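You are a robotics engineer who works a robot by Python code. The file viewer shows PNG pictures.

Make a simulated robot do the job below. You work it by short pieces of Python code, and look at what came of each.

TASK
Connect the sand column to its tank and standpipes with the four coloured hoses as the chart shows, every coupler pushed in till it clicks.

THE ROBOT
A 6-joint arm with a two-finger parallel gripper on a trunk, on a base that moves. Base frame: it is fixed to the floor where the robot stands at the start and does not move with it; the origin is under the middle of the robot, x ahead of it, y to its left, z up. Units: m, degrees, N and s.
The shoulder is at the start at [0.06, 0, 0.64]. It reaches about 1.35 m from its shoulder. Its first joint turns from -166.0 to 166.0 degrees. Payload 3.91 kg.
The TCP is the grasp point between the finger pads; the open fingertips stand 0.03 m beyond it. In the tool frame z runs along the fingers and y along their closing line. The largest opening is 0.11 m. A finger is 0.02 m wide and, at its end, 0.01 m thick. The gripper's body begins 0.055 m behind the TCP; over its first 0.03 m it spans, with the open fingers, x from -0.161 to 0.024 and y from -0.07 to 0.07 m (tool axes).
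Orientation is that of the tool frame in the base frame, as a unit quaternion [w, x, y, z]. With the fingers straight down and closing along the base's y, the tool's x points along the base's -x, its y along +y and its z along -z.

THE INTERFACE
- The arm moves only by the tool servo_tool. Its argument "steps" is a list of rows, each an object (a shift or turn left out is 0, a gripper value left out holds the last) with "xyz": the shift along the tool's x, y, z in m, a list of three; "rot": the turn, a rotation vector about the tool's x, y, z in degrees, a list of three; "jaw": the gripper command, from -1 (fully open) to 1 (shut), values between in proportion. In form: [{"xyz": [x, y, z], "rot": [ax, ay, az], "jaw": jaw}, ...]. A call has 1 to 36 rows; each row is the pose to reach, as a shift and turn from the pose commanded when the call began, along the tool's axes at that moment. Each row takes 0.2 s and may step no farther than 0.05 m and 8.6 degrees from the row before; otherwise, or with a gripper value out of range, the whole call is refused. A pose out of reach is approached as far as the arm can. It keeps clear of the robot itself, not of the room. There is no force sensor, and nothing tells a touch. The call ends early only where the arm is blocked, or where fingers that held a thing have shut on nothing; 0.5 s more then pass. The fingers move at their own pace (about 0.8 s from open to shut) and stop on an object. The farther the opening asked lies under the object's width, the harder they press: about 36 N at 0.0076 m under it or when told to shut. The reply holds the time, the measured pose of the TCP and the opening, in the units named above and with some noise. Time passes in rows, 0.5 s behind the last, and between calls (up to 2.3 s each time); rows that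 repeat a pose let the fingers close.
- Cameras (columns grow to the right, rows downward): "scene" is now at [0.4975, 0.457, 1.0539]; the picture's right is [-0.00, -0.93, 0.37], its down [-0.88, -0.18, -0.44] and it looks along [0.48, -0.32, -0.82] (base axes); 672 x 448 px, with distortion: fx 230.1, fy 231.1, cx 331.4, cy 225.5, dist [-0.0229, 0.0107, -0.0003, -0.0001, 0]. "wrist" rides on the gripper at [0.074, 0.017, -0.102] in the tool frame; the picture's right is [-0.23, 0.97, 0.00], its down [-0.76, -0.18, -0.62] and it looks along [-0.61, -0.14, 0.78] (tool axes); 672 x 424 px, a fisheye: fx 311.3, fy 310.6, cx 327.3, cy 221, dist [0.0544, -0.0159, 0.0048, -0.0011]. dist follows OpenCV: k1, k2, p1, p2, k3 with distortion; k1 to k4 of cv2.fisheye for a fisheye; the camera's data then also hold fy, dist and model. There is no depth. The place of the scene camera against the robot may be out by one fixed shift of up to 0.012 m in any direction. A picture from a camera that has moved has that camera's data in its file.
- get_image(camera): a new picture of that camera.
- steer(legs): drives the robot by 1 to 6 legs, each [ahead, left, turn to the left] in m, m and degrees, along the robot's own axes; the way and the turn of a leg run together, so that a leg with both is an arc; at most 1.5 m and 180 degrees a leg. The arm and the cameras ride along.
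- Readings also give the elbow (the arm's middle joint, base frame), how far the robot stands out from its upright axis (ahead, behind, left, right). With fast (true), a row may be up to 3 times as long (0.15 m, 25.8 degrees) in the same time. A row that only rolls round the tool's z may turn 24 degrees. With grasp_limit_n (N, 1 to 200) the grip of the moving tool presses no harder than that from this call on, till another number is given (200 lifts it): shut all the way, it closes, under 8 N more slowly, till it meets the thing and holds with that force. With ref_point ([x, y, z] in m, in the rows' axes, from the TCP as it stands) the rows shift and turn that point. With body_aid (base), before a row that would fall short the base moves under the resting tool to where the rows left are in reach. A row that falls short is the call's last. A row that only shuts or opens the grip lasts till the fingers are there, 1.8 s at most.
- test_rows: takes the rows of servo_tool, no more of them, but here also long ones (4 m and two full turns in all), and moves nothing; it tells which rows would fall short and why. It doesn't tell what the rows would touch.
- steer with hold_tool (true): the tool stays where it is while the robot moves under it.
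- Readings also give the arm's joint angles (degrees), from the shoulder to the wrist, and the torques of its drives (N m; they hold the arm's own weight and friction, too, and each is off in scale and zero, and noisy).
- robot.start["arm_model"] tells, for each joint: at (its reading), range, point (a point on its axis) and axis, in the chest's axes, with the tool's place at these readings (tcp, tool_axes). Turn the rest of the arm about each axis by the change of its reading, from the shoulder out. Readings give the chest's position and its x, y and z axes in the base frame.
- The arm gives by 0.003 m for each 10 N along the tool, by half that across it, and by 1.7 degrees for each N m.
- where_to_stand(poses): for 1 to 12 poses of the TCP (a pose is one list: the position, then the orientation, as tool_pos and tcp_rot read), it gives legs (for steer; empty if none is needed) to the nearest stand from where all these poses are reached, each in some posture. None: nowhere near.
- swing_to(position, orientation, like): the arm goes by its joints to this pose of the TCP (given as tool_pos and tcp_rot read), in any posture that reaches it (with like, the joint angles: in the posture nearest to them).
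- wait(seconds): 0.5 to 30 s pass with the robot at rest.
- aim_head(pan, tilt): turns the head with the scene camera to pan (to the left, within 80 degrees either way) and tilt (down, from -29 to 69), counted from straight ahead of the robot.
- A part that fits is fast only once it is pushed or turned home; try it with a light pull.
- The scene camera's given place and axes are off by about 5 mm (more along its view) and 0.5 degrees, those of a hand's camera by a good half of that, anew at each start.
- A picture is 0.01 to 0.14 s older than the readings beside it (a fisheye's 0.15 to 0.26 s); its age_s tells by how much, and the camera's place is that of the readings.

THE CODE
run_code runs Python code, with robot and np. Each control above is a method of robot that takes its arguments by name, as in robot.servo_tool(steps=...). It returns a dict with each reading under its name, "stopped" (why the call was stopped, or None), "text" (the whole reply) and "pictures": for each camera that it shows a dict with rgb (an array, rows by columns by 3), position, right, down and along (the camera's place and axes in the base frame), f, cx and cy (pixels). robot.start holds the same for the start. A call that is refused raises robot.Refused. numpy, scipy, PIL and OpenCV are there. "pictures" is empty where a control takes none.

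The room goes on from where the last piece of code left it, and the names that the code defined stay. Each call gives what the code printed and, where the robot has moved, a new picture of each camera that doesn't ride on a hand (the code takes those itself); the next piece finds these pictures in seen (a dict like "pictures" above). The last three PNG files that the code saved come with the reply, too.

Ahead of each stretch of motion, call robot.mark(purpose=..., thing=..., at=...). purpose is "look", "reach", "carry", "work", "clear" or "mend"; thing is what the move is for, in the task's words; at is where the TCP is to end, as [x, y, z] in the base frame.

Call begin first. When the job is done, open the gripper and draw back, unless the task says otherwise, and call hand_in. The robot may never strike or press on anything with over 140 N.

Request:
begin()

```text
The code runs in /workdir/runs/start0.
time: 0.0
tool_pos: [0.3397, 0.4862, 0.9988]
tcp_rot: [-0.001, 0.0, 1.0, 0.0]
opening: 0.1099
joint angles: [-60.2, -3.4, 0.0, 101.3, 0.0, 82.0, 60.2]
joint torques: [-1.27, -20.46, 1.63, -19.99, -0.04, -0.01, -0.66]
elbow: [0.0632, 0.0077, 1.2332]
robot x, y, heading: [-0.0032, 0.0018, -0.1]
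stands out: [0.503, 0.305, 0.557, 0.305]
chest position: [0.0616, 0.0017, 0.6387]
chest axes: [[1.0, 0.0, -0.0018], [0.0, 1.0, -0.0016], [0.0018, 0.0016, 1.0]]
head pan, tilt: [-21.7, -28.6]
at 0 s; pictures: scene
```

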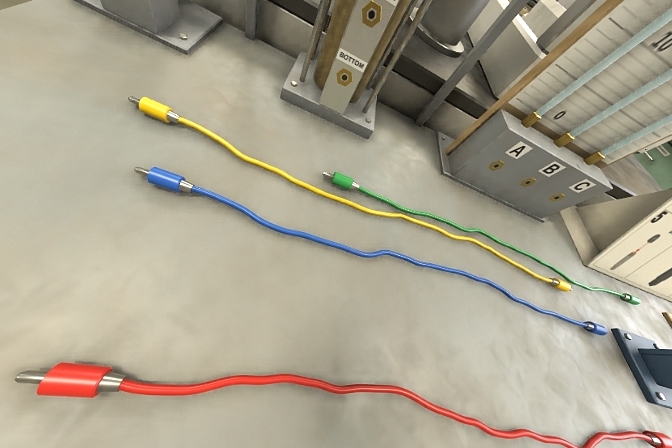

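```python
import json
def show(d,ind=0):
    for k,v in d.items():
        if isinstance(v,dict):
            print(' '*ind+k+':'); show(v,ind+2)
        elif isinstance(v,np.ndarray) and v.size>20: print(' '*ind+k,v.shape)
        else: print(' '*ind+str(k),v)
show(robot.start)
print([m for m in dir(robot) if not m.startswith('_')])
from PIL import Image
r=robot.get_image(camera='wrist'); show(r)
Image.fromarray(r['pictures']['wrist']['rgb']).save('w0.png')
r=robot.get_image(camera='scene')
Image.fromarray(r['pictures']['scene']['rgb']).resize((1344,896),Image.LANCZOS).save('s0.png')
```

```text
stopped None
text time: 0.0
tool_pos: [0.3397, 0.4862, 0.9988]
tcp_rot: [-0.001, 0.0, 1.0, 0.0]
opening: 0.1099
joint angles: [-60.2, -3.4, 0.0, 101.3, 0.0, 82.0, 60.2]
joint torques: [-1.27, -20.46, 1.63, -19.99, -0.04, -0.01, -0.66]
elbow: [0.0632, 0.0077, 1.2332]
robot x, y, heading: [-0.0032, 0.0018, -0.1]
stands out: [0.503, 0.305, 0.557, 0.305]
chest position: [0.0616, 0.0017, 0.6387]
chest axes: [[1.0, 0.0, -0.0018], [0.0, 1.0, -0.0016], [0.0018, 0.0016, 1.0]]
head pan, tilt: [-21.7, -28.6]
time 0.0
tool_pos [0.3397, 0.4862, 0.9988]
tcp_rot [-0.001, 0.0, 1.0, 0.0]
opening 0.1099
joint angles [-60.2, -3.4, 0.0, 101.3, 0.0, 82.0, 60.2]
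joint torques [-1.27, -20.46, 1.63, -19.99, -0.04, -0.01, -0.66]
elbow [0.0632, 0.0077, 1.2332]
robot x, y, heading [-0.0032, 0.0018, -0.1]
stands out [0.503, 0.305, 0.557, 0.305]
chest position [0.0616, 0.0017, 0.6387]
chest axes [[1.0, 0.0, -0.0018], [0.0, 1.0, -0.0016], [0.0018, 0.0016, 1.0]]
head pan, tilt [-21.7, -28.6]
pictures:
  scene:
    position [0.4975 0.457  1.0539]
    right [-1.000e-04 -9.292e-01  3.696e-01]
    down [-0.8781 -0.1768 -0.4446]
    along [ 0.4784 -0.3246 -0.8159]
    f 230.1
    cx 331.4
    cy 225.5
    fy 231.1
    dist [-0.0229  0.0107 -0.0003 -0.0001  0.    ]
    model radial
    age_s 0.036
    rgb (448, 672, 3)
  wrist:
    position [0.2648 0.5035 1.1007]
    right [2.289e-01 9.734e-01 6.000e-04]
    down [ 0.761  -0.1793  0.6236]
    along [ 0.6071 -0.1423 -0.7818]
    f 311.3
    cx 327.3
    cy 221.0
    fy 310.6
    dist [ 0.0544 -0.0159  0.0048 -0.0011]
    model fisheye
    age_s 0.184
    rgb (424, 672, 3)
arm_model:
  at [-60.19, -3.45, 0.0, 101.26, 0.03, 82.04, 60.21]
  range [[-164.0, 164.0], [-84.0, 118.0], [0.0, 0.0], [2.0, 147.0], [-164.0, 164.0], [-115.0, 115.0], [-172.0, 172.0]]
  point [[-0.0009, -0.0008, -0.1494], [-0.0012, -0.001, 0.0006], [-0.0068, -0.0106, 0.1781], [0.003, 0.0072, 0.5952], [0.0923, 0.1631, 0.6176], [0.2756, 0.4831, 0.5678], [0.2758, 0.4834, 0.4978]]
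  axis [[0.0018, 0.0016, -1.0], [-0.8677, 0.4971, -0.0008], [0.0, 0.0, 0.0], [-0.8677, 0.4971, -0.0008], [0.4927, 0.8598, -0.1337], [-0.8677, 0.4972, -0.0004], [0.0027, 0.0039, -1.0]]
  slides [False, False, False, False, False, False, False]
  tcp [0.2762, 0.4839, 0.3628]
  tool_axes [[-1.0, 0.0005, -0.0027], [0.0005, 1.0, 0.0039], [0.0027, 0.0039, -1.0]]
['Refused', 'start']
stopped None
text taken
taken 
pictures:
  wrist:
    position [0.2648 0.5035 1.1007]
    right [2.289e-01 9.734e-01 6.000e-04]
    down [ 0.761  -0.1793  0.6236]
    along [ 0.6071 -0.1423 -0.7818]
    f 311.3
    cx 327.3
    cy 221.0
    fy 310.6
    dist [ 0.0544 -0.0159  0.0048 -0.0011]
    model fisheye
    age_s 0.184
    rgb (424, 672, 3)
at 0 s; pictures: w0.png, s0.png
```

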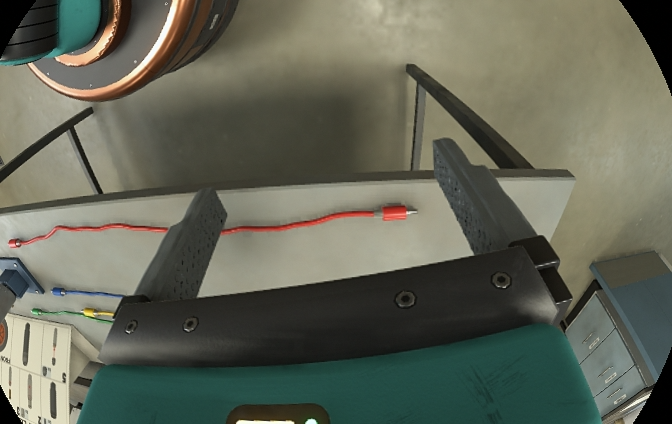

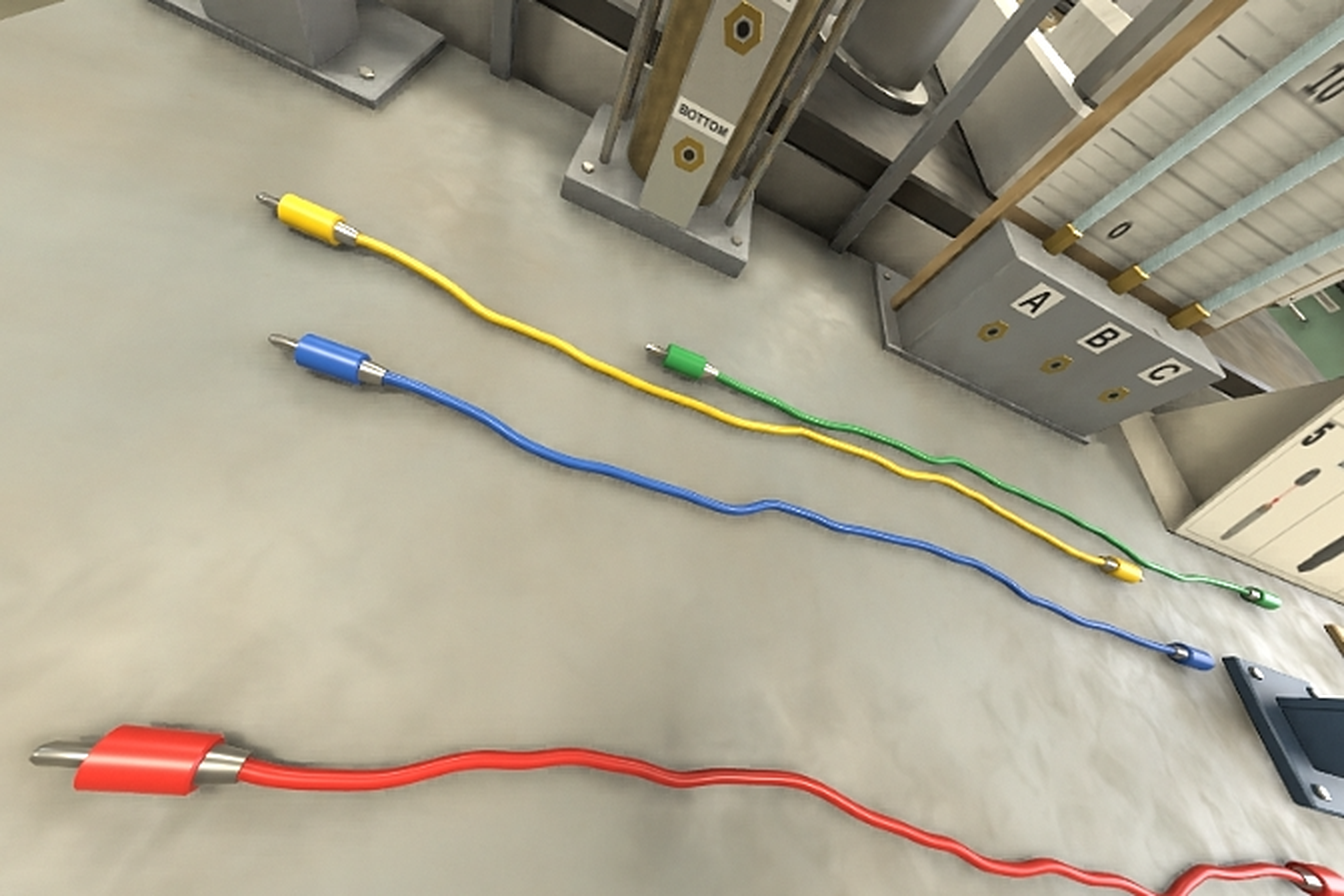

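```python
import cv2, pickle
from scipy.spatial.transform import Rotation as Rot
PICS={}
def camR(p): return np.array([p['right'],p['down'],p['along']],float).T
def Kof(p): return np.array([[p['f'],0,p['cx']],[0,p['fy'],p['cy']],[0,0,1.]])
def ray(p,uv):
    uv=np.array(uv,float).reshape(-1,1,2)
    if p['model']=='fisheye': n=cv2.fisheye.undistortPoints(uv,Kof(p),np.array(p['dist'],float))
    else: n=cv2.undistortPointsIter(uv,Kof(p),np.array(p['dist'],float),None,None,(3,100,1e-9))
    n=n.reshape(-1,2); d=np.c_[n,np.ones(len(n))]@camR(p).T
    d/=np.linalg.norm(d,axis=1)[:,None]
    return d[0] if len(d)==1 else d
def proj(p,X):
    X=np.array(X,float).reshape(-1,3); c=(X-np.array(p['position']))@camR(p)
    k=np.array(p['dist'],float)
    if p['model']=='fisheye':
        r=np.hypot(c[:,0],c[:,1])+1e-12; th=np.arctan2(r,c[:,2])
        td=th*(1+k[0]*th**2+k[1]*th**4+k[2]*th**6+k[3]*th**8)
        x=c[:,0]/r*td;y=c[:,1]/r*td
    else:
        a=c[:,0]/c[:,2];b=c[:,1]/c[:,2];r2=a*a+b*b
        s=1+k[0]*r2+k[1]*r2**2+k[4]*r2**3
        x=a*s+2*k[2]*a*b+k[3]*(r2+2*a*a);y=b*s+k[2]*(r2+2*b*b)+2*k[3]*a*b
    o=np.c_[x*p['f']+p['cx'],y*p['fy']+p['cy']]
    return o[0] if len(o)==1 else o
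def tri(obs):
    A=np.zeros((3,3));b=np.zeros(3)
    for p,uv in obs:
        d=ray(p,uv);M=np.eye(3)-np.outer(d,d);A+=M;b+=M@np.array(p['position'])
    X=np.linalg.solve(A,b)
    return X,[np.round(proj(p,X)-uv,1) for p,uv in obs]
def onplane(p,uv,val,ax=2):
    d=ray(p,uv);o=np.array(p['position']);return o+d*(val-o[ax])/d[ax]
def snap(cam,name=None,n=1):
    ps=[robot.get_image(camera=cam)['pictures'][cam] for i in range(n)]
    p=dict(ps[-1])
    if n>1: p['rgb']=np.clip(np.mean([q['rgb'].astype(float) for q in ps],0)+.5,0,255).astype(np.uint8)
    if name: PICS[name]=p
    return p
def save(p,fn,s=2): 
    im=Image.fromarray(p['rgb']); im.resize((im.width*s,im.height*s),Image.LANCZOS).save(fn)
def crop(p,box,s,fn=None,grid=True):
    x0,y0,x1,y1=box
    im=np.array(Image.fromarray(p['rgb']).crop(box).resize(((x1-x0)*s,(y1-y0)*s),Image.BICUBIC))
    if grid:
        st=10 if s>=5 else 20
        for x in range((x0//st+1)*st,x1,st):
            X=int((x-x0+.5)*s);cv2.line(im,(X,0),(X,8),(255,0,255),1);cv2.putText(im,str(x),(X-12,20),0,.38,(255,0,255),1)
        for y in range((y0//st+1)*st,y1,st):
            Y=int((y-y0+.5)*s);cv2.line(im,(0,Y),(8,Y),(255,0,255),1);cv2.putText(im,str(y),(10,Y+4),0,.38,(255,0,255),1)
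    if fn: Image.fromarray(im).save(fn)
    return im
def virt(p,along,up=(0,0,1),f=600,size=(1000,800),fn=None):
    a=np.array(along,float);a/=np.linalg.norm(a);r=np.cross(a,up);r/=np.linalg.norm(r);d=np.cross(a,r)
    u,v=np.meshgrid(np.arange(size[0]),np.arange(size[1]))
    D=a+((u-size[0]/2)/f)[...,None]*r+((v-size[1]/2)/f)[...,None]*d
    m=proj(p,D.reshape(-1,3)+np.array(p['position'])).reshape(size[1],size[0],2).astype(np.float32)
    if p['model']!='fisheye': m[D@np.array(p['along'])<0.05]=-1
    im=cv2.remap(p['rgb'],m[...,0],m[...,1],cv2.INTER_CUBIC)
    q=dict(position=p['position'],right=r,down=d,along=a,f=f,fy=f,cx=size[0]/2,cy=size[1]/2,dist=np.zeros(5),model='radial',rgb=im)
    if fn: Image.fromarray(im).save(fn)
    return q
np.set_printoptions(precision=4,suppress=True,linewidth=160)
s0=snap('scene','s0',4);w0=snap('wrist','w0',4)
print(tri([(s0,(74,380)),(w0,(395,213))]))
robot.mark(purpose='look',thing='chart',at=[0.3397,0.4862,0.9988])
r=robot.aim_head(pan=-62,tilt=-29)
print(r['text'])
s1=snap('scene','s1',4);save(s1,'s1.png')
```

```text
(array([0.4795, 0.5353, 0.837 ]), [array([13.3,  3.1]), array([6.1, 1.8])])
time: 1.5
tool_pos: [0.3397, 0.4862, 0.9985]
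tcp_rot: [-0.001, 0.0, 1.0, 0.0]
opening: 0.1099
joint angles: [-60.2, -3.4, 0.0, 101.3, 0.0, 82.1, 60.2]
joint torques: [-1.22, -19.77, 0.62, -19.95, -0.07, -0.01, -0.64]
elbow: [0.0632, 0.0077, 1.2332]
robot x, y, heading: [-0.0032, 0.0018, -0.1]
stands out: [0.503, 0.305, 0.557, 0.305]
chest position: [0.0616, 0.0017, 0.6387]
chest axes: [[1.0, 0.0, -0.0018], [0.0, 1.0, -0.0016], [0.0018, 0.0016, 1.0]]
head pan, tilt: [-62.0, -28.6]
at 1 s; pictures: scene, s1.png
```

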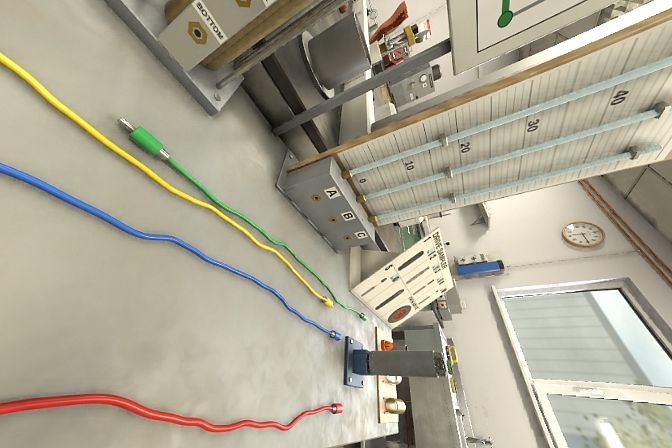

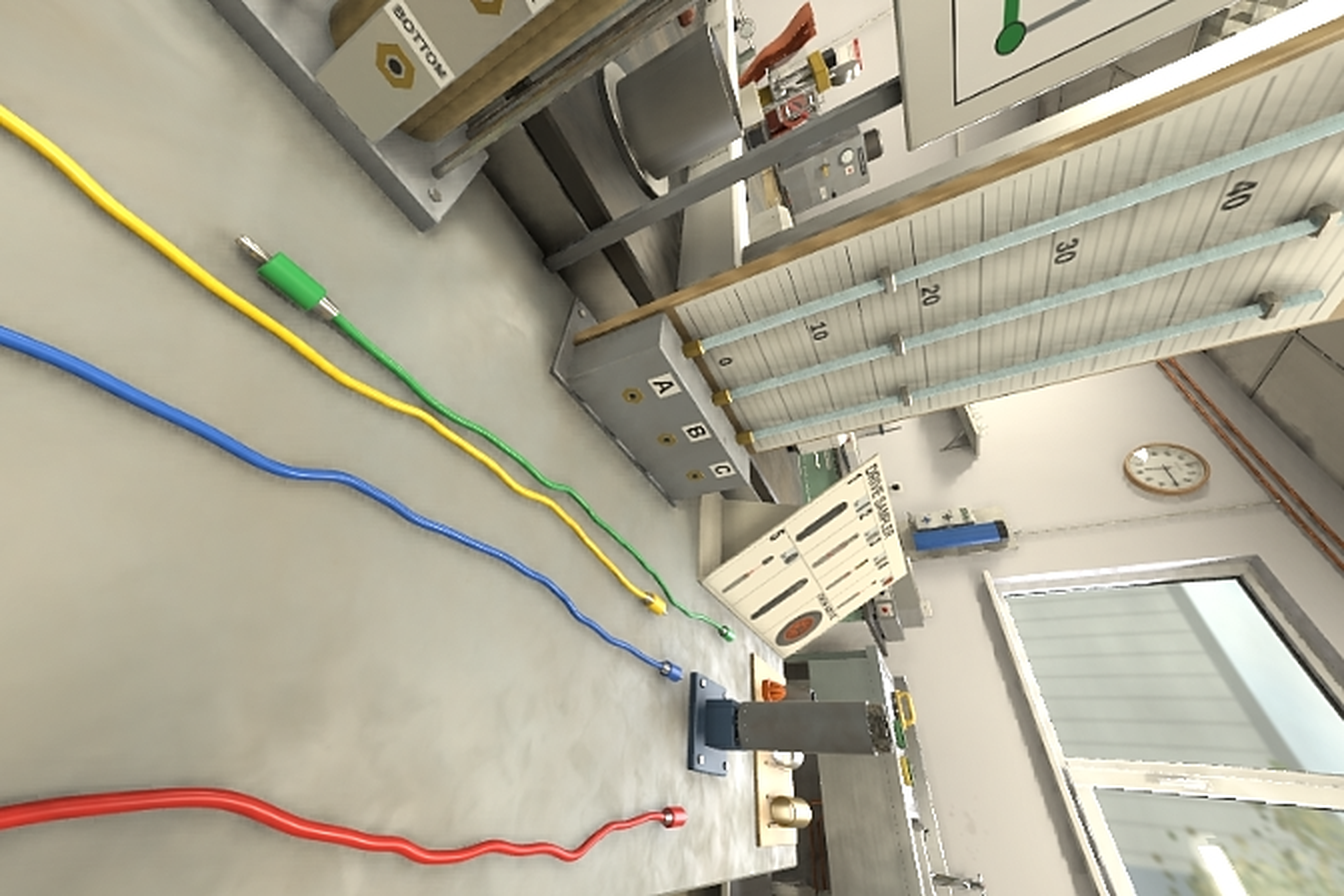

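```python
print({k:v for k,v in s1.items() if k!='rgb'})
robot.mark(purpose='look',thing='hoses',at=[0.3397,0.4862,0.9988])
r=robot.aim_head(pan=0,tilt=60)
s2=snap('scene','s2',4);save(s2,'s2.png')
print({k:v for k,v in s2.items() if k!='rgb'})
```

```text
{'position': array([0.4976, 0.4158, 1.0906]), 'right': array([ 0.0015, -0.4688,  0.8833]), 'down': array([-0.8782, -0.4231, -0.223 ]), 'along': array([ 0.4782, -0.7754, -0.4124]), 'f': 230.1, 'cx': 331.4, 'cy': 225.5, 'fy': 231.1, 'dist': array([-0.0229,  0.0107, -0.0003, -0.0001,  0.    ]), 'model': 'radial', 'age_s': 0.04}
{'position': array([0.392 , 0.4513, 1.0316]), 'right': array([ 0.0003, -0.9383,  0.3457]), 'down': array([-0.8562,  0.1784,  0.4848]), 'along': array([-0.5166, -0.2961, -0.8034]), 'f': 230.1, 'cx': 331.4, 'cy': 225.5, 'fy': 231.1, 'dist': array([-0.0229,  0.0107, -0.0003, -0.0001,  0.    ]), 'model': 'radial', 'age_s': 0.03}
at 3 s; pictures: scene, s2.png
```

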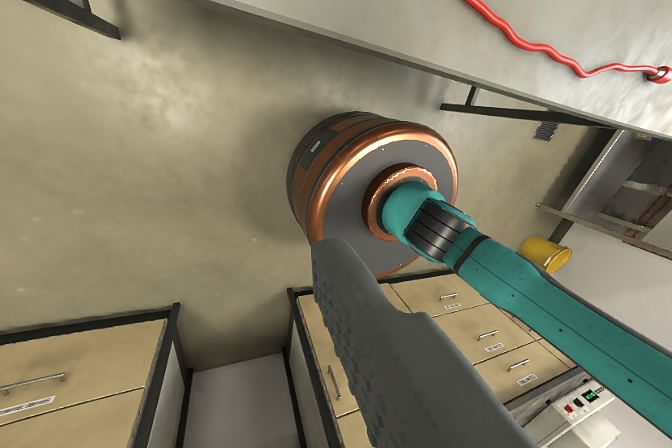

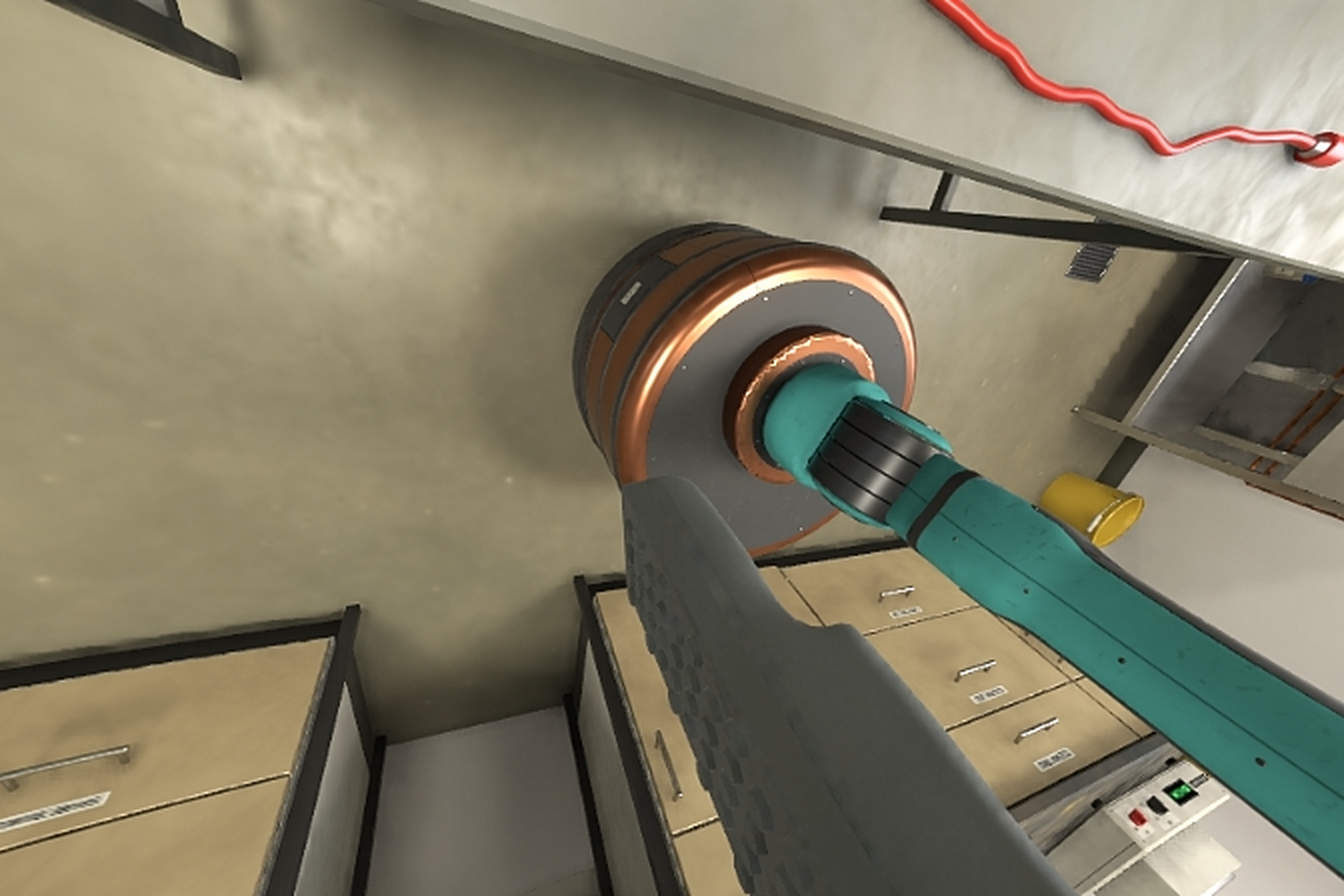

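```python
print(r['text'], r['stopped'])
# head kinematics: pos = P0 + Rpan*(a) + Rcam*b
A=[];b=[]
for p in (s0,s1,s2):
    print(p['position'],np.degrees(np.arctan2(p['right'][2],-p['right'][1])),np.degrees(np.arcsin(-p['along'][0])))
virt(s1,[1,-0.9,0.0],f=500,size=(1200,1000),fn='v1.png');
virt(s0,[1,-0.3,-0.6],f=500,size=(1200,800),fn='v0.png');
```

```text
time: 3.2
tool_pos: [0.3397, 0.4862, 0.9985]
tcp_rot: [-0.001, 0.0, 1.0, 0.0]
opening: 0.1099
joint angles: [-60.2, -3.4, 0.0, 101.3, 0.0, 82.1, 60.2]
joint torques: [-1.33, -19.92, 2.19, -19.71, -0.02, 0.07, -0.65]
elbow: [0.0632, 0.0077, 1.2332]
robot x, y, heading: [-0.0032, 0.0018, -0.1]
stands out: [0.45, 0.305, 0.557, 0.305]
chest position: [0.0616, 0.0017, 0.6387]
chest axes: [[1.0, 0.0, -0.0018], [0.0, 1.0, -0.0016], [0.0018, 0.0016, 1.0]]
head pan, tilt: [-20.2, 31.0]
cut short: leg 1 None
[0.4975 0.457  1.0539] 21.690758931842552 -28.5809555379869
[0.4976 0.4158 1.0906] 62.04345328291658 -28.567907027977764
[0.392  0.4513 1.0316] 20.225425382485877 31.104461299920384
at 3 s; pictures: v1.png, v0.png
```

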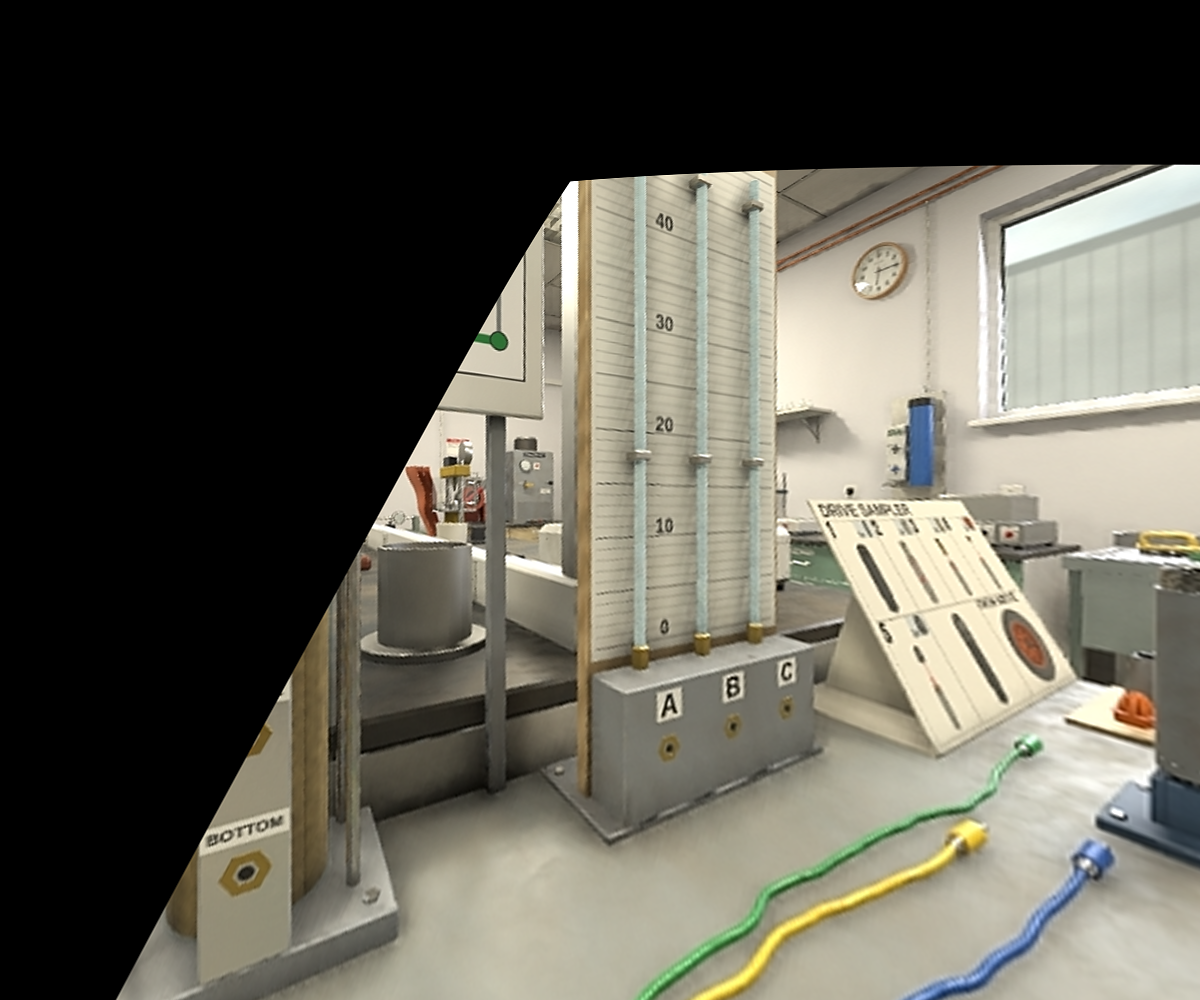

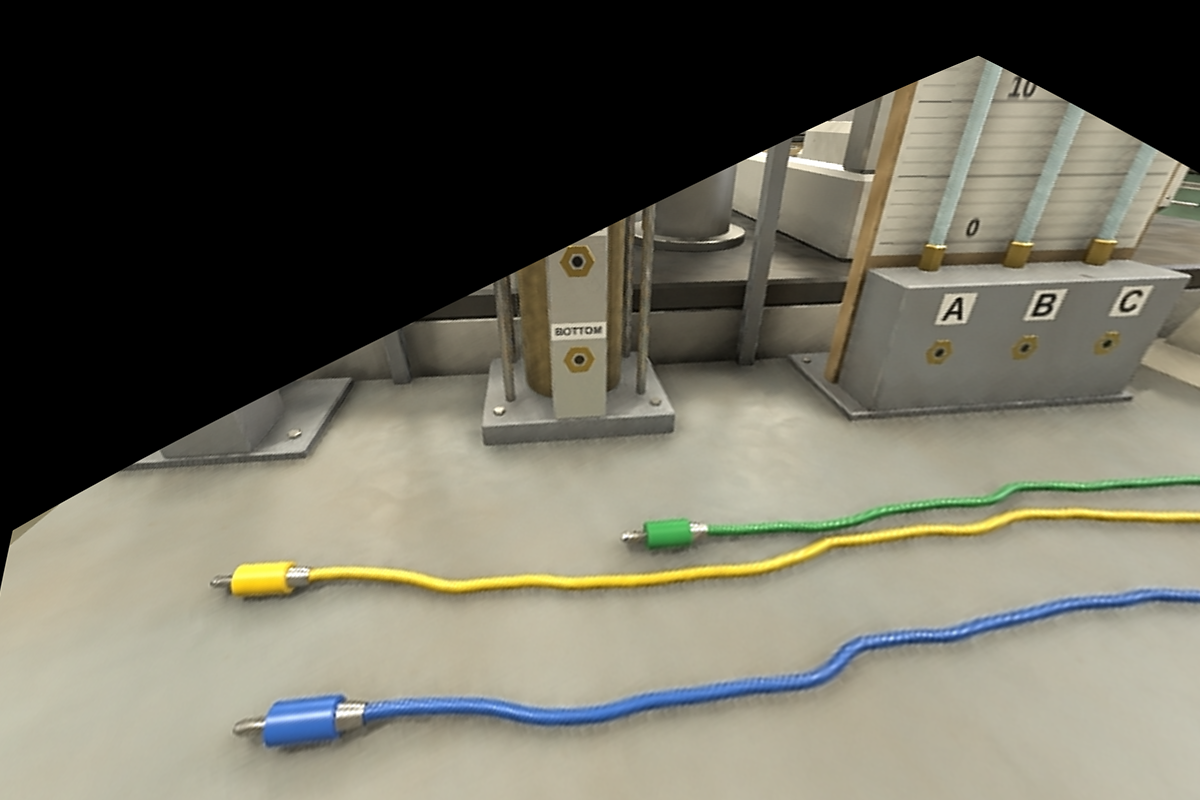

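```python
for n,a,b in [('BOTTOM',(689,155),(396,67)),('A',(993,331),(632,396)),('B',(1057,364),(667,439)),('C',(1115,395),(695,475)),
  ('greenL',(685,361),(292,281)),('yelR',(1125,570),(655,603)),('grnR',(1265,598),(728,633)),('bluR',(1194,657),(672,671)),('colbase',(741,278),(423,232)),('abcplate',(886,349),(552,373)),('samp',(1224,658),(692,673))]:
    print(n,tri([(s0,np.array(a)/2-.25),(s1,np.array(b)/2-.25)]))
AM=robot.start['arm_model']
ST=dict(robot.start)
def fk(q,st=None,allpts=False):
    st=st or ST
    R=np.eye(3);t=np.zeros(3);pts=[]
    for i in range(7):
        ax=np.array(AM['axis'][i]);P=np.array(AM['point'][i])
        pts.append(R@P+t)
        if np.linalg.norm(ax)<.5: continue
        Ri=Rot.from_rotvec(ax/np.linalg.norm(ax)*np.radians(q[i]-AM['at'][i])).as_matrix()
        t=R@(P-Ri@P)+t;R=R@Ri
    C=np.array(st['chest axes']).T;c=np.array(st['chest position'])
    p=C@(R@np.array(AM['tcp'])+t)+c;Rt=C@R@np.array(AM['tool_axes']).T
    if allpts: return p,Rt,[C@x+c for x in pts]
    return p,Rt
from scipy.optimize import least_squares
def ik(p,R,q0):
    idx=[0,1,3,4,5,6]
    def f(x):
        q=np.zeros(7);q[idx]=x;pp,RR=fk(q)
        return np.r_[(pp-p)*3,Rot.from_matrix(RR@R.T).as_rotvec()]
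    s=least_squares(f,np.array(q0,float)[idx]);q=np.zeros(7);q[idx]=s.x
    return q,np.linalg.norm(s.fun)
R0=np.diag([-1.,1,-1])
def ori(yaw,th,roll=0):
    # yaw: heading of coupler tip; th: lean of fingers toward the tip; roll about the coupler axis
    return Rot.from_euler('z',yaw,degrees=True).as_matrix()@Rot.from_euler('x',roll,degrees=True).as_matrix()@Rot.from_euler('y',-th,degrees=True).as_matrix()@R0
def q2R(q): return Rot.from_quat([q[1],q[2],q[3],q[0]]).as_matrix()
print(fk(ST['joint angles']))
print(ori(0,40))
for p,R in [((0.45,0.25,1.15),ori(0,50)),((0.5,0.3,1.15),ori(0,50)),((0.48,0.52,0.86),ori(80,40)),((0.7,0.3,0.86),ori(80,40)),((0.78,0.37,0.92),ori(-10,40)),((0.76,0.37,1.15),ori(-10,40)),((0.75,0.0,0.92),ori(-10,40)),((0.6,-0.1,0.86),ori(-100,40)),((0.4,-0.05,0.86),ori(-100,40))]:
    print(p,ik(np.array(p),R,[-20,0,0,100,0,50,20]))
```

```text
BOTTOM (array([0.7999, 0.3805, 0.9064]), [array([0.2, 0.6]), array([-0. , -0.8])])
A (array([0.7468, 0.1214, 0.9013]), [array([0.1, 0.7]), array([ 0.1, -0.5])])
B (array([0.7349, 0.0538, 0.9024]), [array([0.1, 0.4]), array([ 0. , -0.2])])
C (array([ 0.7223, -0.0133,  0.9029]), [array([0.1, 0.2]), array([ 0. , -0.1])])
greenL (array([0.6797, 0.363 , 0.8538]), [array([0.1, 0.5]), array([ 0. , -0.6])])
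yelR (array([0.584 , 0.0024, 0.8617]), [array([ 0., -0.]), array([-0. ,  0.1])])
grnR (array([ 0.5791, -0.2057,  0.8591]), [array([0. , 0.1]), array([-0., -0.])])
bluR (array([ 0.5253, -0.0425,  0.8573]), [array([0.1, 0.2]), array([-0. , -0.1])])
colbase (array([0.7712, 0.3165, 0.8557]), [array([0., 0.]), array([-0.,  0.])])
abcplate (array([0.7612, 0.1682, 0.8436]), [array([0. , 0.2]), array([ 0. , -0.1])])
samp (array([ 0.5274, -0.118 ,  0.8448]), [array([0.3, 0.5]), array([-0. , -0.3])])
(array([0.3386, 0.4864, 0.9994]), array([[-1.    ,  0.0001,  0.0009],
       [ 0.0001,  1.    ,  0.0013],
       [-0.0009,  0.0013, -1.    ]]))
[[-0.766   0.      0.6428]
 [ 0.      1.      0.    ]
 [-0.6428  0.     -0.766 ]]
(0.45, 0.25, 1.15) (array([-46.9937, -24.3157,   0.    , 110.4291, -39.6106,  61.4549,  56.1472]), np.float64(1.4593724720278546e-11))
(0.5, 0.3, 1.15) (array([-46.6509, -17.4826,   0.    , 105.7068, -40.2105,  59.6163,  57.4012]), np.float64(1.0426778640893152e-12))
(0.48, 0.52, 0.86) (array([-44.4725,   0.4072,   0.    , 117.4461,  40.8052,  34.8638, -63.9856]), np.float64(2.5022403698136237e-07))
(0.7, 0.3, 0.86) (array([-15.3646,   8.0771,   0.    , 108.4171,  45.9178,  53.9633, -89.5196]), np.float64(3.005139773068254e-08))
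(0.78, 0.37, 0.92) (array([-33.6214,  12.6372,   0.    ,  95.944 , -37.4963,  46.743 ,  63.8641]), np.float64(6.477186640883892e-09))
(0.76, 0.37, 1.15) (array([-34.5378,  10.1814,   0.    ,  74.952 , -29.3298,  66.9418,  49.4155]), np.float64(1.1577965935939808e-07))
(0.75, 0.0, 0.92) (array([ -2.2672,  -1.2209,   0.    , 112.5448, -15.7122,  30.2588,  23.1157]), np.float64(4.801520219264523e-10))
(0.6, -0.1, 0.86) (array([ -2.9592,   1.0855,   0.    , 116.6846, -40.0498,  76.7314, 117.6329]), np.float64(1.0468143631257763e-10))
(0.4, -0.05, 0.86) (array([-12.307 , -18.1221,   0.    , 134.3129, -36.7856,  83.1471, 123.2619]), np.float64(4.454363152140458e-09))
at 3 s; pictures: none, as the robot has not moved
```

```python
from scipy.spatial.transform import Slerp, RotationSpline
from scipy.interpolate import PchipInterpolator
CMD=[np.array([0.3397,0.4862,0.9988]),R0.copy()]
LOG=[]
def rows_of(poses,jaws=None):
    p0,Rc=CMD;rows=[]
    for i,(p,R) in enumerate(poses):
        d=dict(xyz=(Rc.T@(np.array(p)-p0)).tolist(),rot=Rot.from_matrix(Rc.T@R).as_rotvec(degrees=True).tolist())
        if jaws is not None and jaws[i] is not None: d['jaw']=float(jaws[i])
        rows.append(d)
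    return rows
def plan(wps,v=0.04,w=7.5,smooth=1.2,start=None):
    W=[tuple(start or CMD)]+[(np.array(p,float),R) for p,R in wps]
    T=[0]
    for (a,Ra),(b,Rb) in zip(W[:-1],W[1:]):
        T.append(T[-1]+max(np.linalg.norm(b-a)/v,np.degrees(Rot.from_matrix(Ra.T@Rb).magnitude())/w,1e-3))
    T=np.array(T);P=np.array([x[0] for x in W]);sl=Slerp(T,Rot.from_matrix([x[1] for x in W]))
    n=int(np.ceil(T[-1]+2*smooth));out=[]
    for t in np.linspace(-smooth,T[-1]+smooth,n+1)[1:]:
        tt=np.clip(t+np.linspace(-smooth,smooth,15),0,T[-1])
        out.append((np.array([np.interp(tt,T,P[:,k]).mean() for k in range(3)]),sl(tt).mean().as_matrix()))
    return out
def jaw_of(o): return float(np.clip(1-2*o/0.11,-1,1))
def run(poses,jaws=None,quiet=False,**kw):
    global ST
    for k in range(0,len(poses),36):
        ps=poses[k:k+36]
        r=robot.servo_tool(steps=rows_of(ps,None if jaws is None else jaws[k:k+36]),**kw)
        CMD[0],CMD[1]=np.array(ps[-1][0],float),ps[-1][1]
        ST=r;LOG.append({k:v for k,v in r.items() if k!='pictures'})
        e=np.array(r['tool_pos'])-CMD[0];er=Rot.from_matrix(q2R(r['tcp_rot'])@CMD[1].T).as_rotvec(degrees=True)
        if not quiet or r['stopped']: print('t',r['time'],'pos',r['tool_pos'],'err mm',np.round(e*1e3,1),'deg',np.round(er,2),'open',r['opening'],'stop',r['stopped'],'\n   q',r['joint angles'],'tau',r['joint torques'])
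        if r['stopped']: print(r['text']);break
    return r
def go(wps,jaw=None,v=0.04,w=7.5,smooth=1.2,**kw):
    ps=plan(wps,v,w,smooth)
    return run(ps,None if jaw is None else [jaw]*len(ps),**kw)
def shot(cam,name,n=4):
    p=snap(cam,name,n);p['tp']=np.array(ST['tool_pos']);p['tR']=q2R(ST['tcp_rot']);p['cam']=cam;p['open']=ST['opening'];return p
robot.mark(purpose='look',thing='chart',at=[0.45,0.40,1.15])
r=robot.aim_head(pan=0,tilt=-28);print(r['text'])
r=go([((0.45,0.40,1.15),ori(-10,50))]);print(r['text'])
s3=shot('scene','s3');w3=shot('wrist','w3');save(s3,'s3.png');save(w3,'w3.png');print(s3['position'])
```

```text
time: 4.8
tool_pos: [0.3397, 0.4862, 0.9985]
tcp_rot: [-0.001, 0.0, 1.0, 0.0]
opening: 0.1099
joint angles: [-60.2, -3.4, 0.0, 101.3, 0.0, 82.1, 60.2]
joint torques: [-1.41, -20.35, 1.65, -19.42, 0.01, -0.06, -0.64]
elbow: [0.0632, 0.0077, 1.2332]
robot x, y, heading: [-0.0032, 0.0018, -0.1]
stands out: [0.502, 0.305, 0.557, 0.305]
chest position: [0.0616, 0.0017, 0.6387]
chest axes: [[1.0, 0.0, -0.0018], [0.0, 1.0, -0.0016], [0.0018, 0.0016, 1.0]]
head pan, tilt: [0.0, -28.0]
t 8.2 pos [0.4492, 0.4002, 1.1513] err mm [-0.8  0.2  1.3] deg [-0.06  0.12 -0.16] open 0.1099 stop None 
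   q [-61.3, -10.3, 0.0, 99.6, -48.3, 76.4, 77.3] tau [-0.42, -12.28, 1.39, -19.63, -1.09, -0.32, -0.81]
time: 8.2
tool_pos: [0.4492, 0.4002, 1.1513]
tcp_rot: [0.42, 0.08, 0.903, -0.038]
opening: 0.1099
joint angles: [-61.3, -10.3, 0.0, 99.6, -48.3, 76.4, 77.3]
joint torques: [-0.42, -12.28, 1.39, -19.63, -1.09, -0.32, -0.81]
elbow: [0.0335, -0.0542, 1.2309]
joints allow a turn about the tool's z of: [90.0, -250.0]
robot x, y, heading: [-0.0032, 0.0018, -0.1]
stands out: [0.503, 0.305, 0.491, 0.305]
chest position: [0.0614, 0.0013, 0.6387]
chest axes: [[1.0, 0.0, -0.0016], [0.0, 1.0, -0.001], [0.0016, 0.001, 1.0]]
head pan, tilt: [0.0, -28.0]
[0.5125 0.389  1.3018]
at 8 s; pictures: scene, s3.png, w3.png
```

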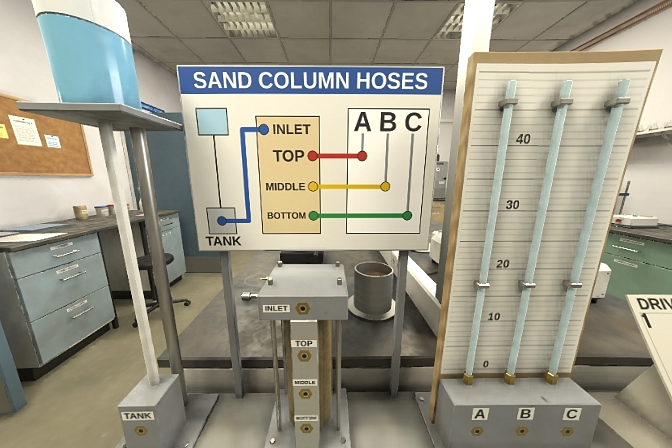

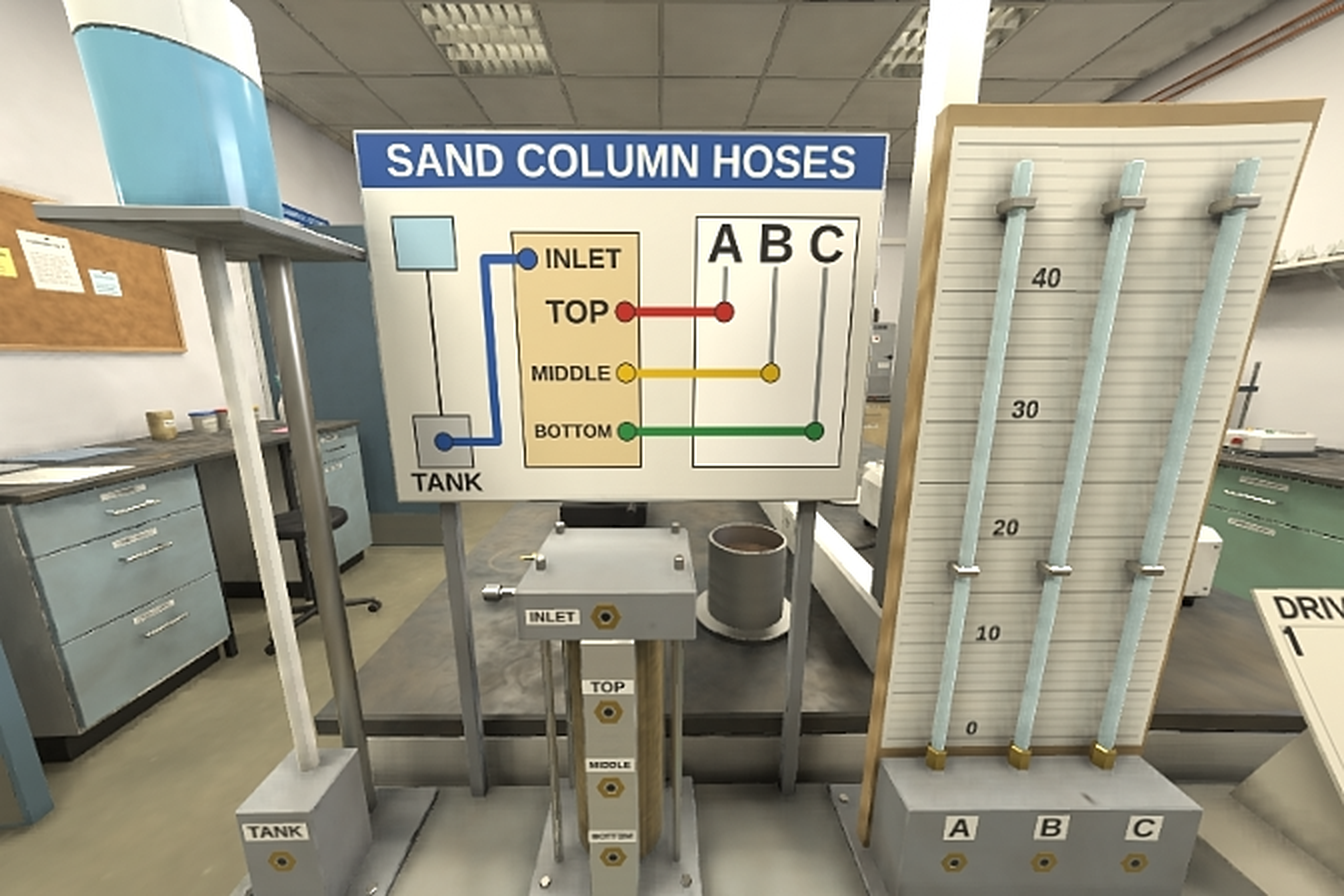

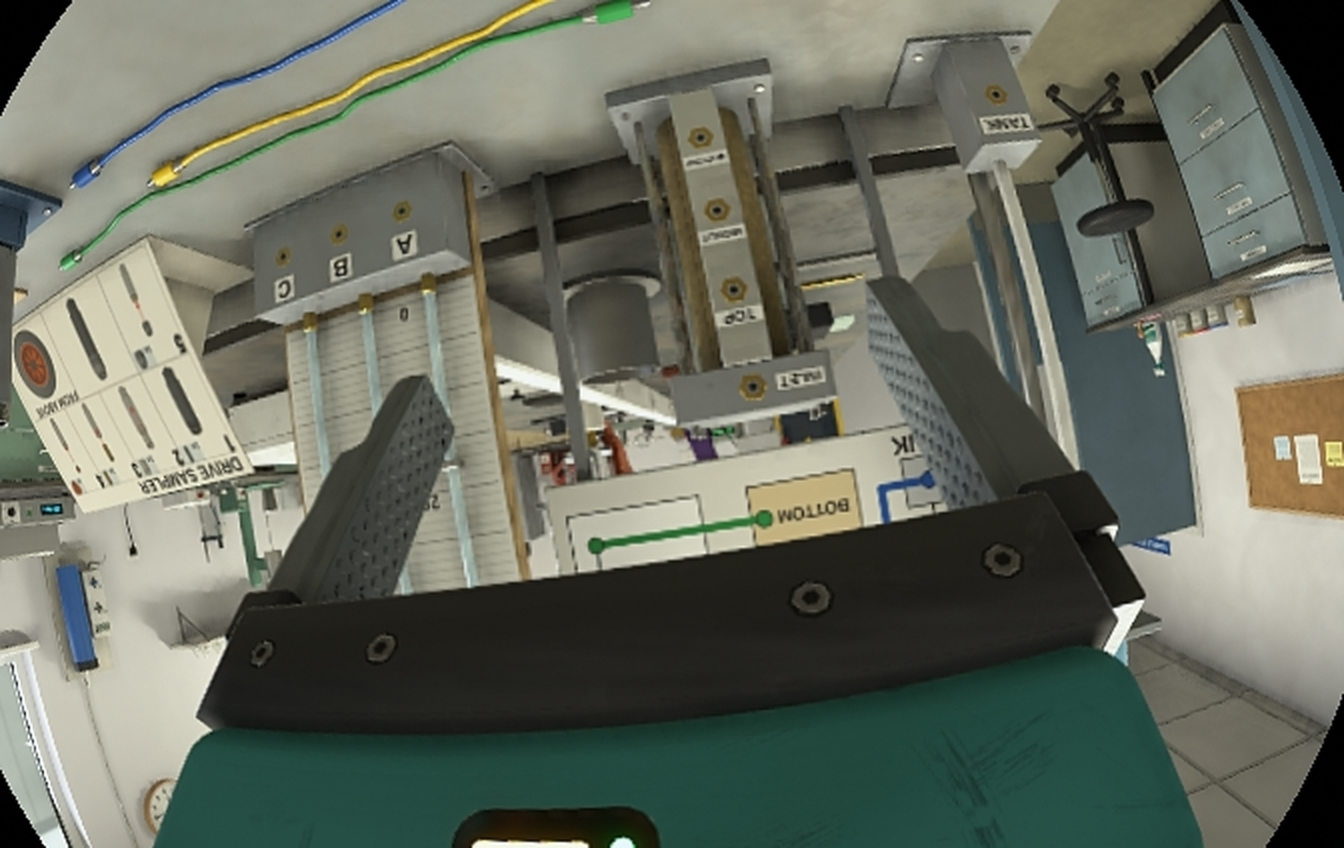

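```python
robot.mark(purpose='look',thing='hoses',at=[0.45,0.40,1.15])
r=robot.aim_head(pan=-15,tilt=8);print(r['text'])
s4=shot('scene','s4');save(s4,'s4.png')
for p,c in ((s0,'scene'),(s1,'scene'),(w0,'wrist')):
    p['tp']=np.array([0.3397,0.4862,0.9988 if p is not s1 else 0.9985]);p['tR']=q2R([-0.001,0,1,0]);p['cam']=c
a=crop(s0,(320,0,400,100),10);b=crop(s0,(5,350,145,410),8)
Image.fromarray(a).save('c1.png');Image.fromarray(np.vstack([b,crop(s0,(125,155,215,205),12)[:, :1120] if False else cv2.resize(crop(s0,(125,155,215,205),12),(1120,622))])).save('c2.png')
```

```text
time: 9.6
tool_pos: [0.4492, 0.4001, 1.1513]
tcp_rot: [0.42, 0.08, 0.903, -0.038]
opening: 0.1099
joint angles: [-61.3, -10.3, 0.0, 99.6, -48.3, 76.4, 77.3]
joint torques: [-1.2, -12.9, 0.95, -19.81, -1.08, -0.14, -0.69]
elbow: [0.0335, -0.0542, 1.2309]
robot x, y, heading: [-0.0032, 0.0018, -0.1]
stands out: [0.498, 0.305, 0.491, 0.305]
chest position: [0.0614, 0.0014, 0.6387]
chest axes: [[1.0, 0.0, -0.0016], [0.0, 1.0, -0.001], [0.0016, 0.001, 1.0]]
head pan, tilt: [-15.0, 7.9]
at 10 s; pictures: scene, s4.png, c1.png, c2.png
```

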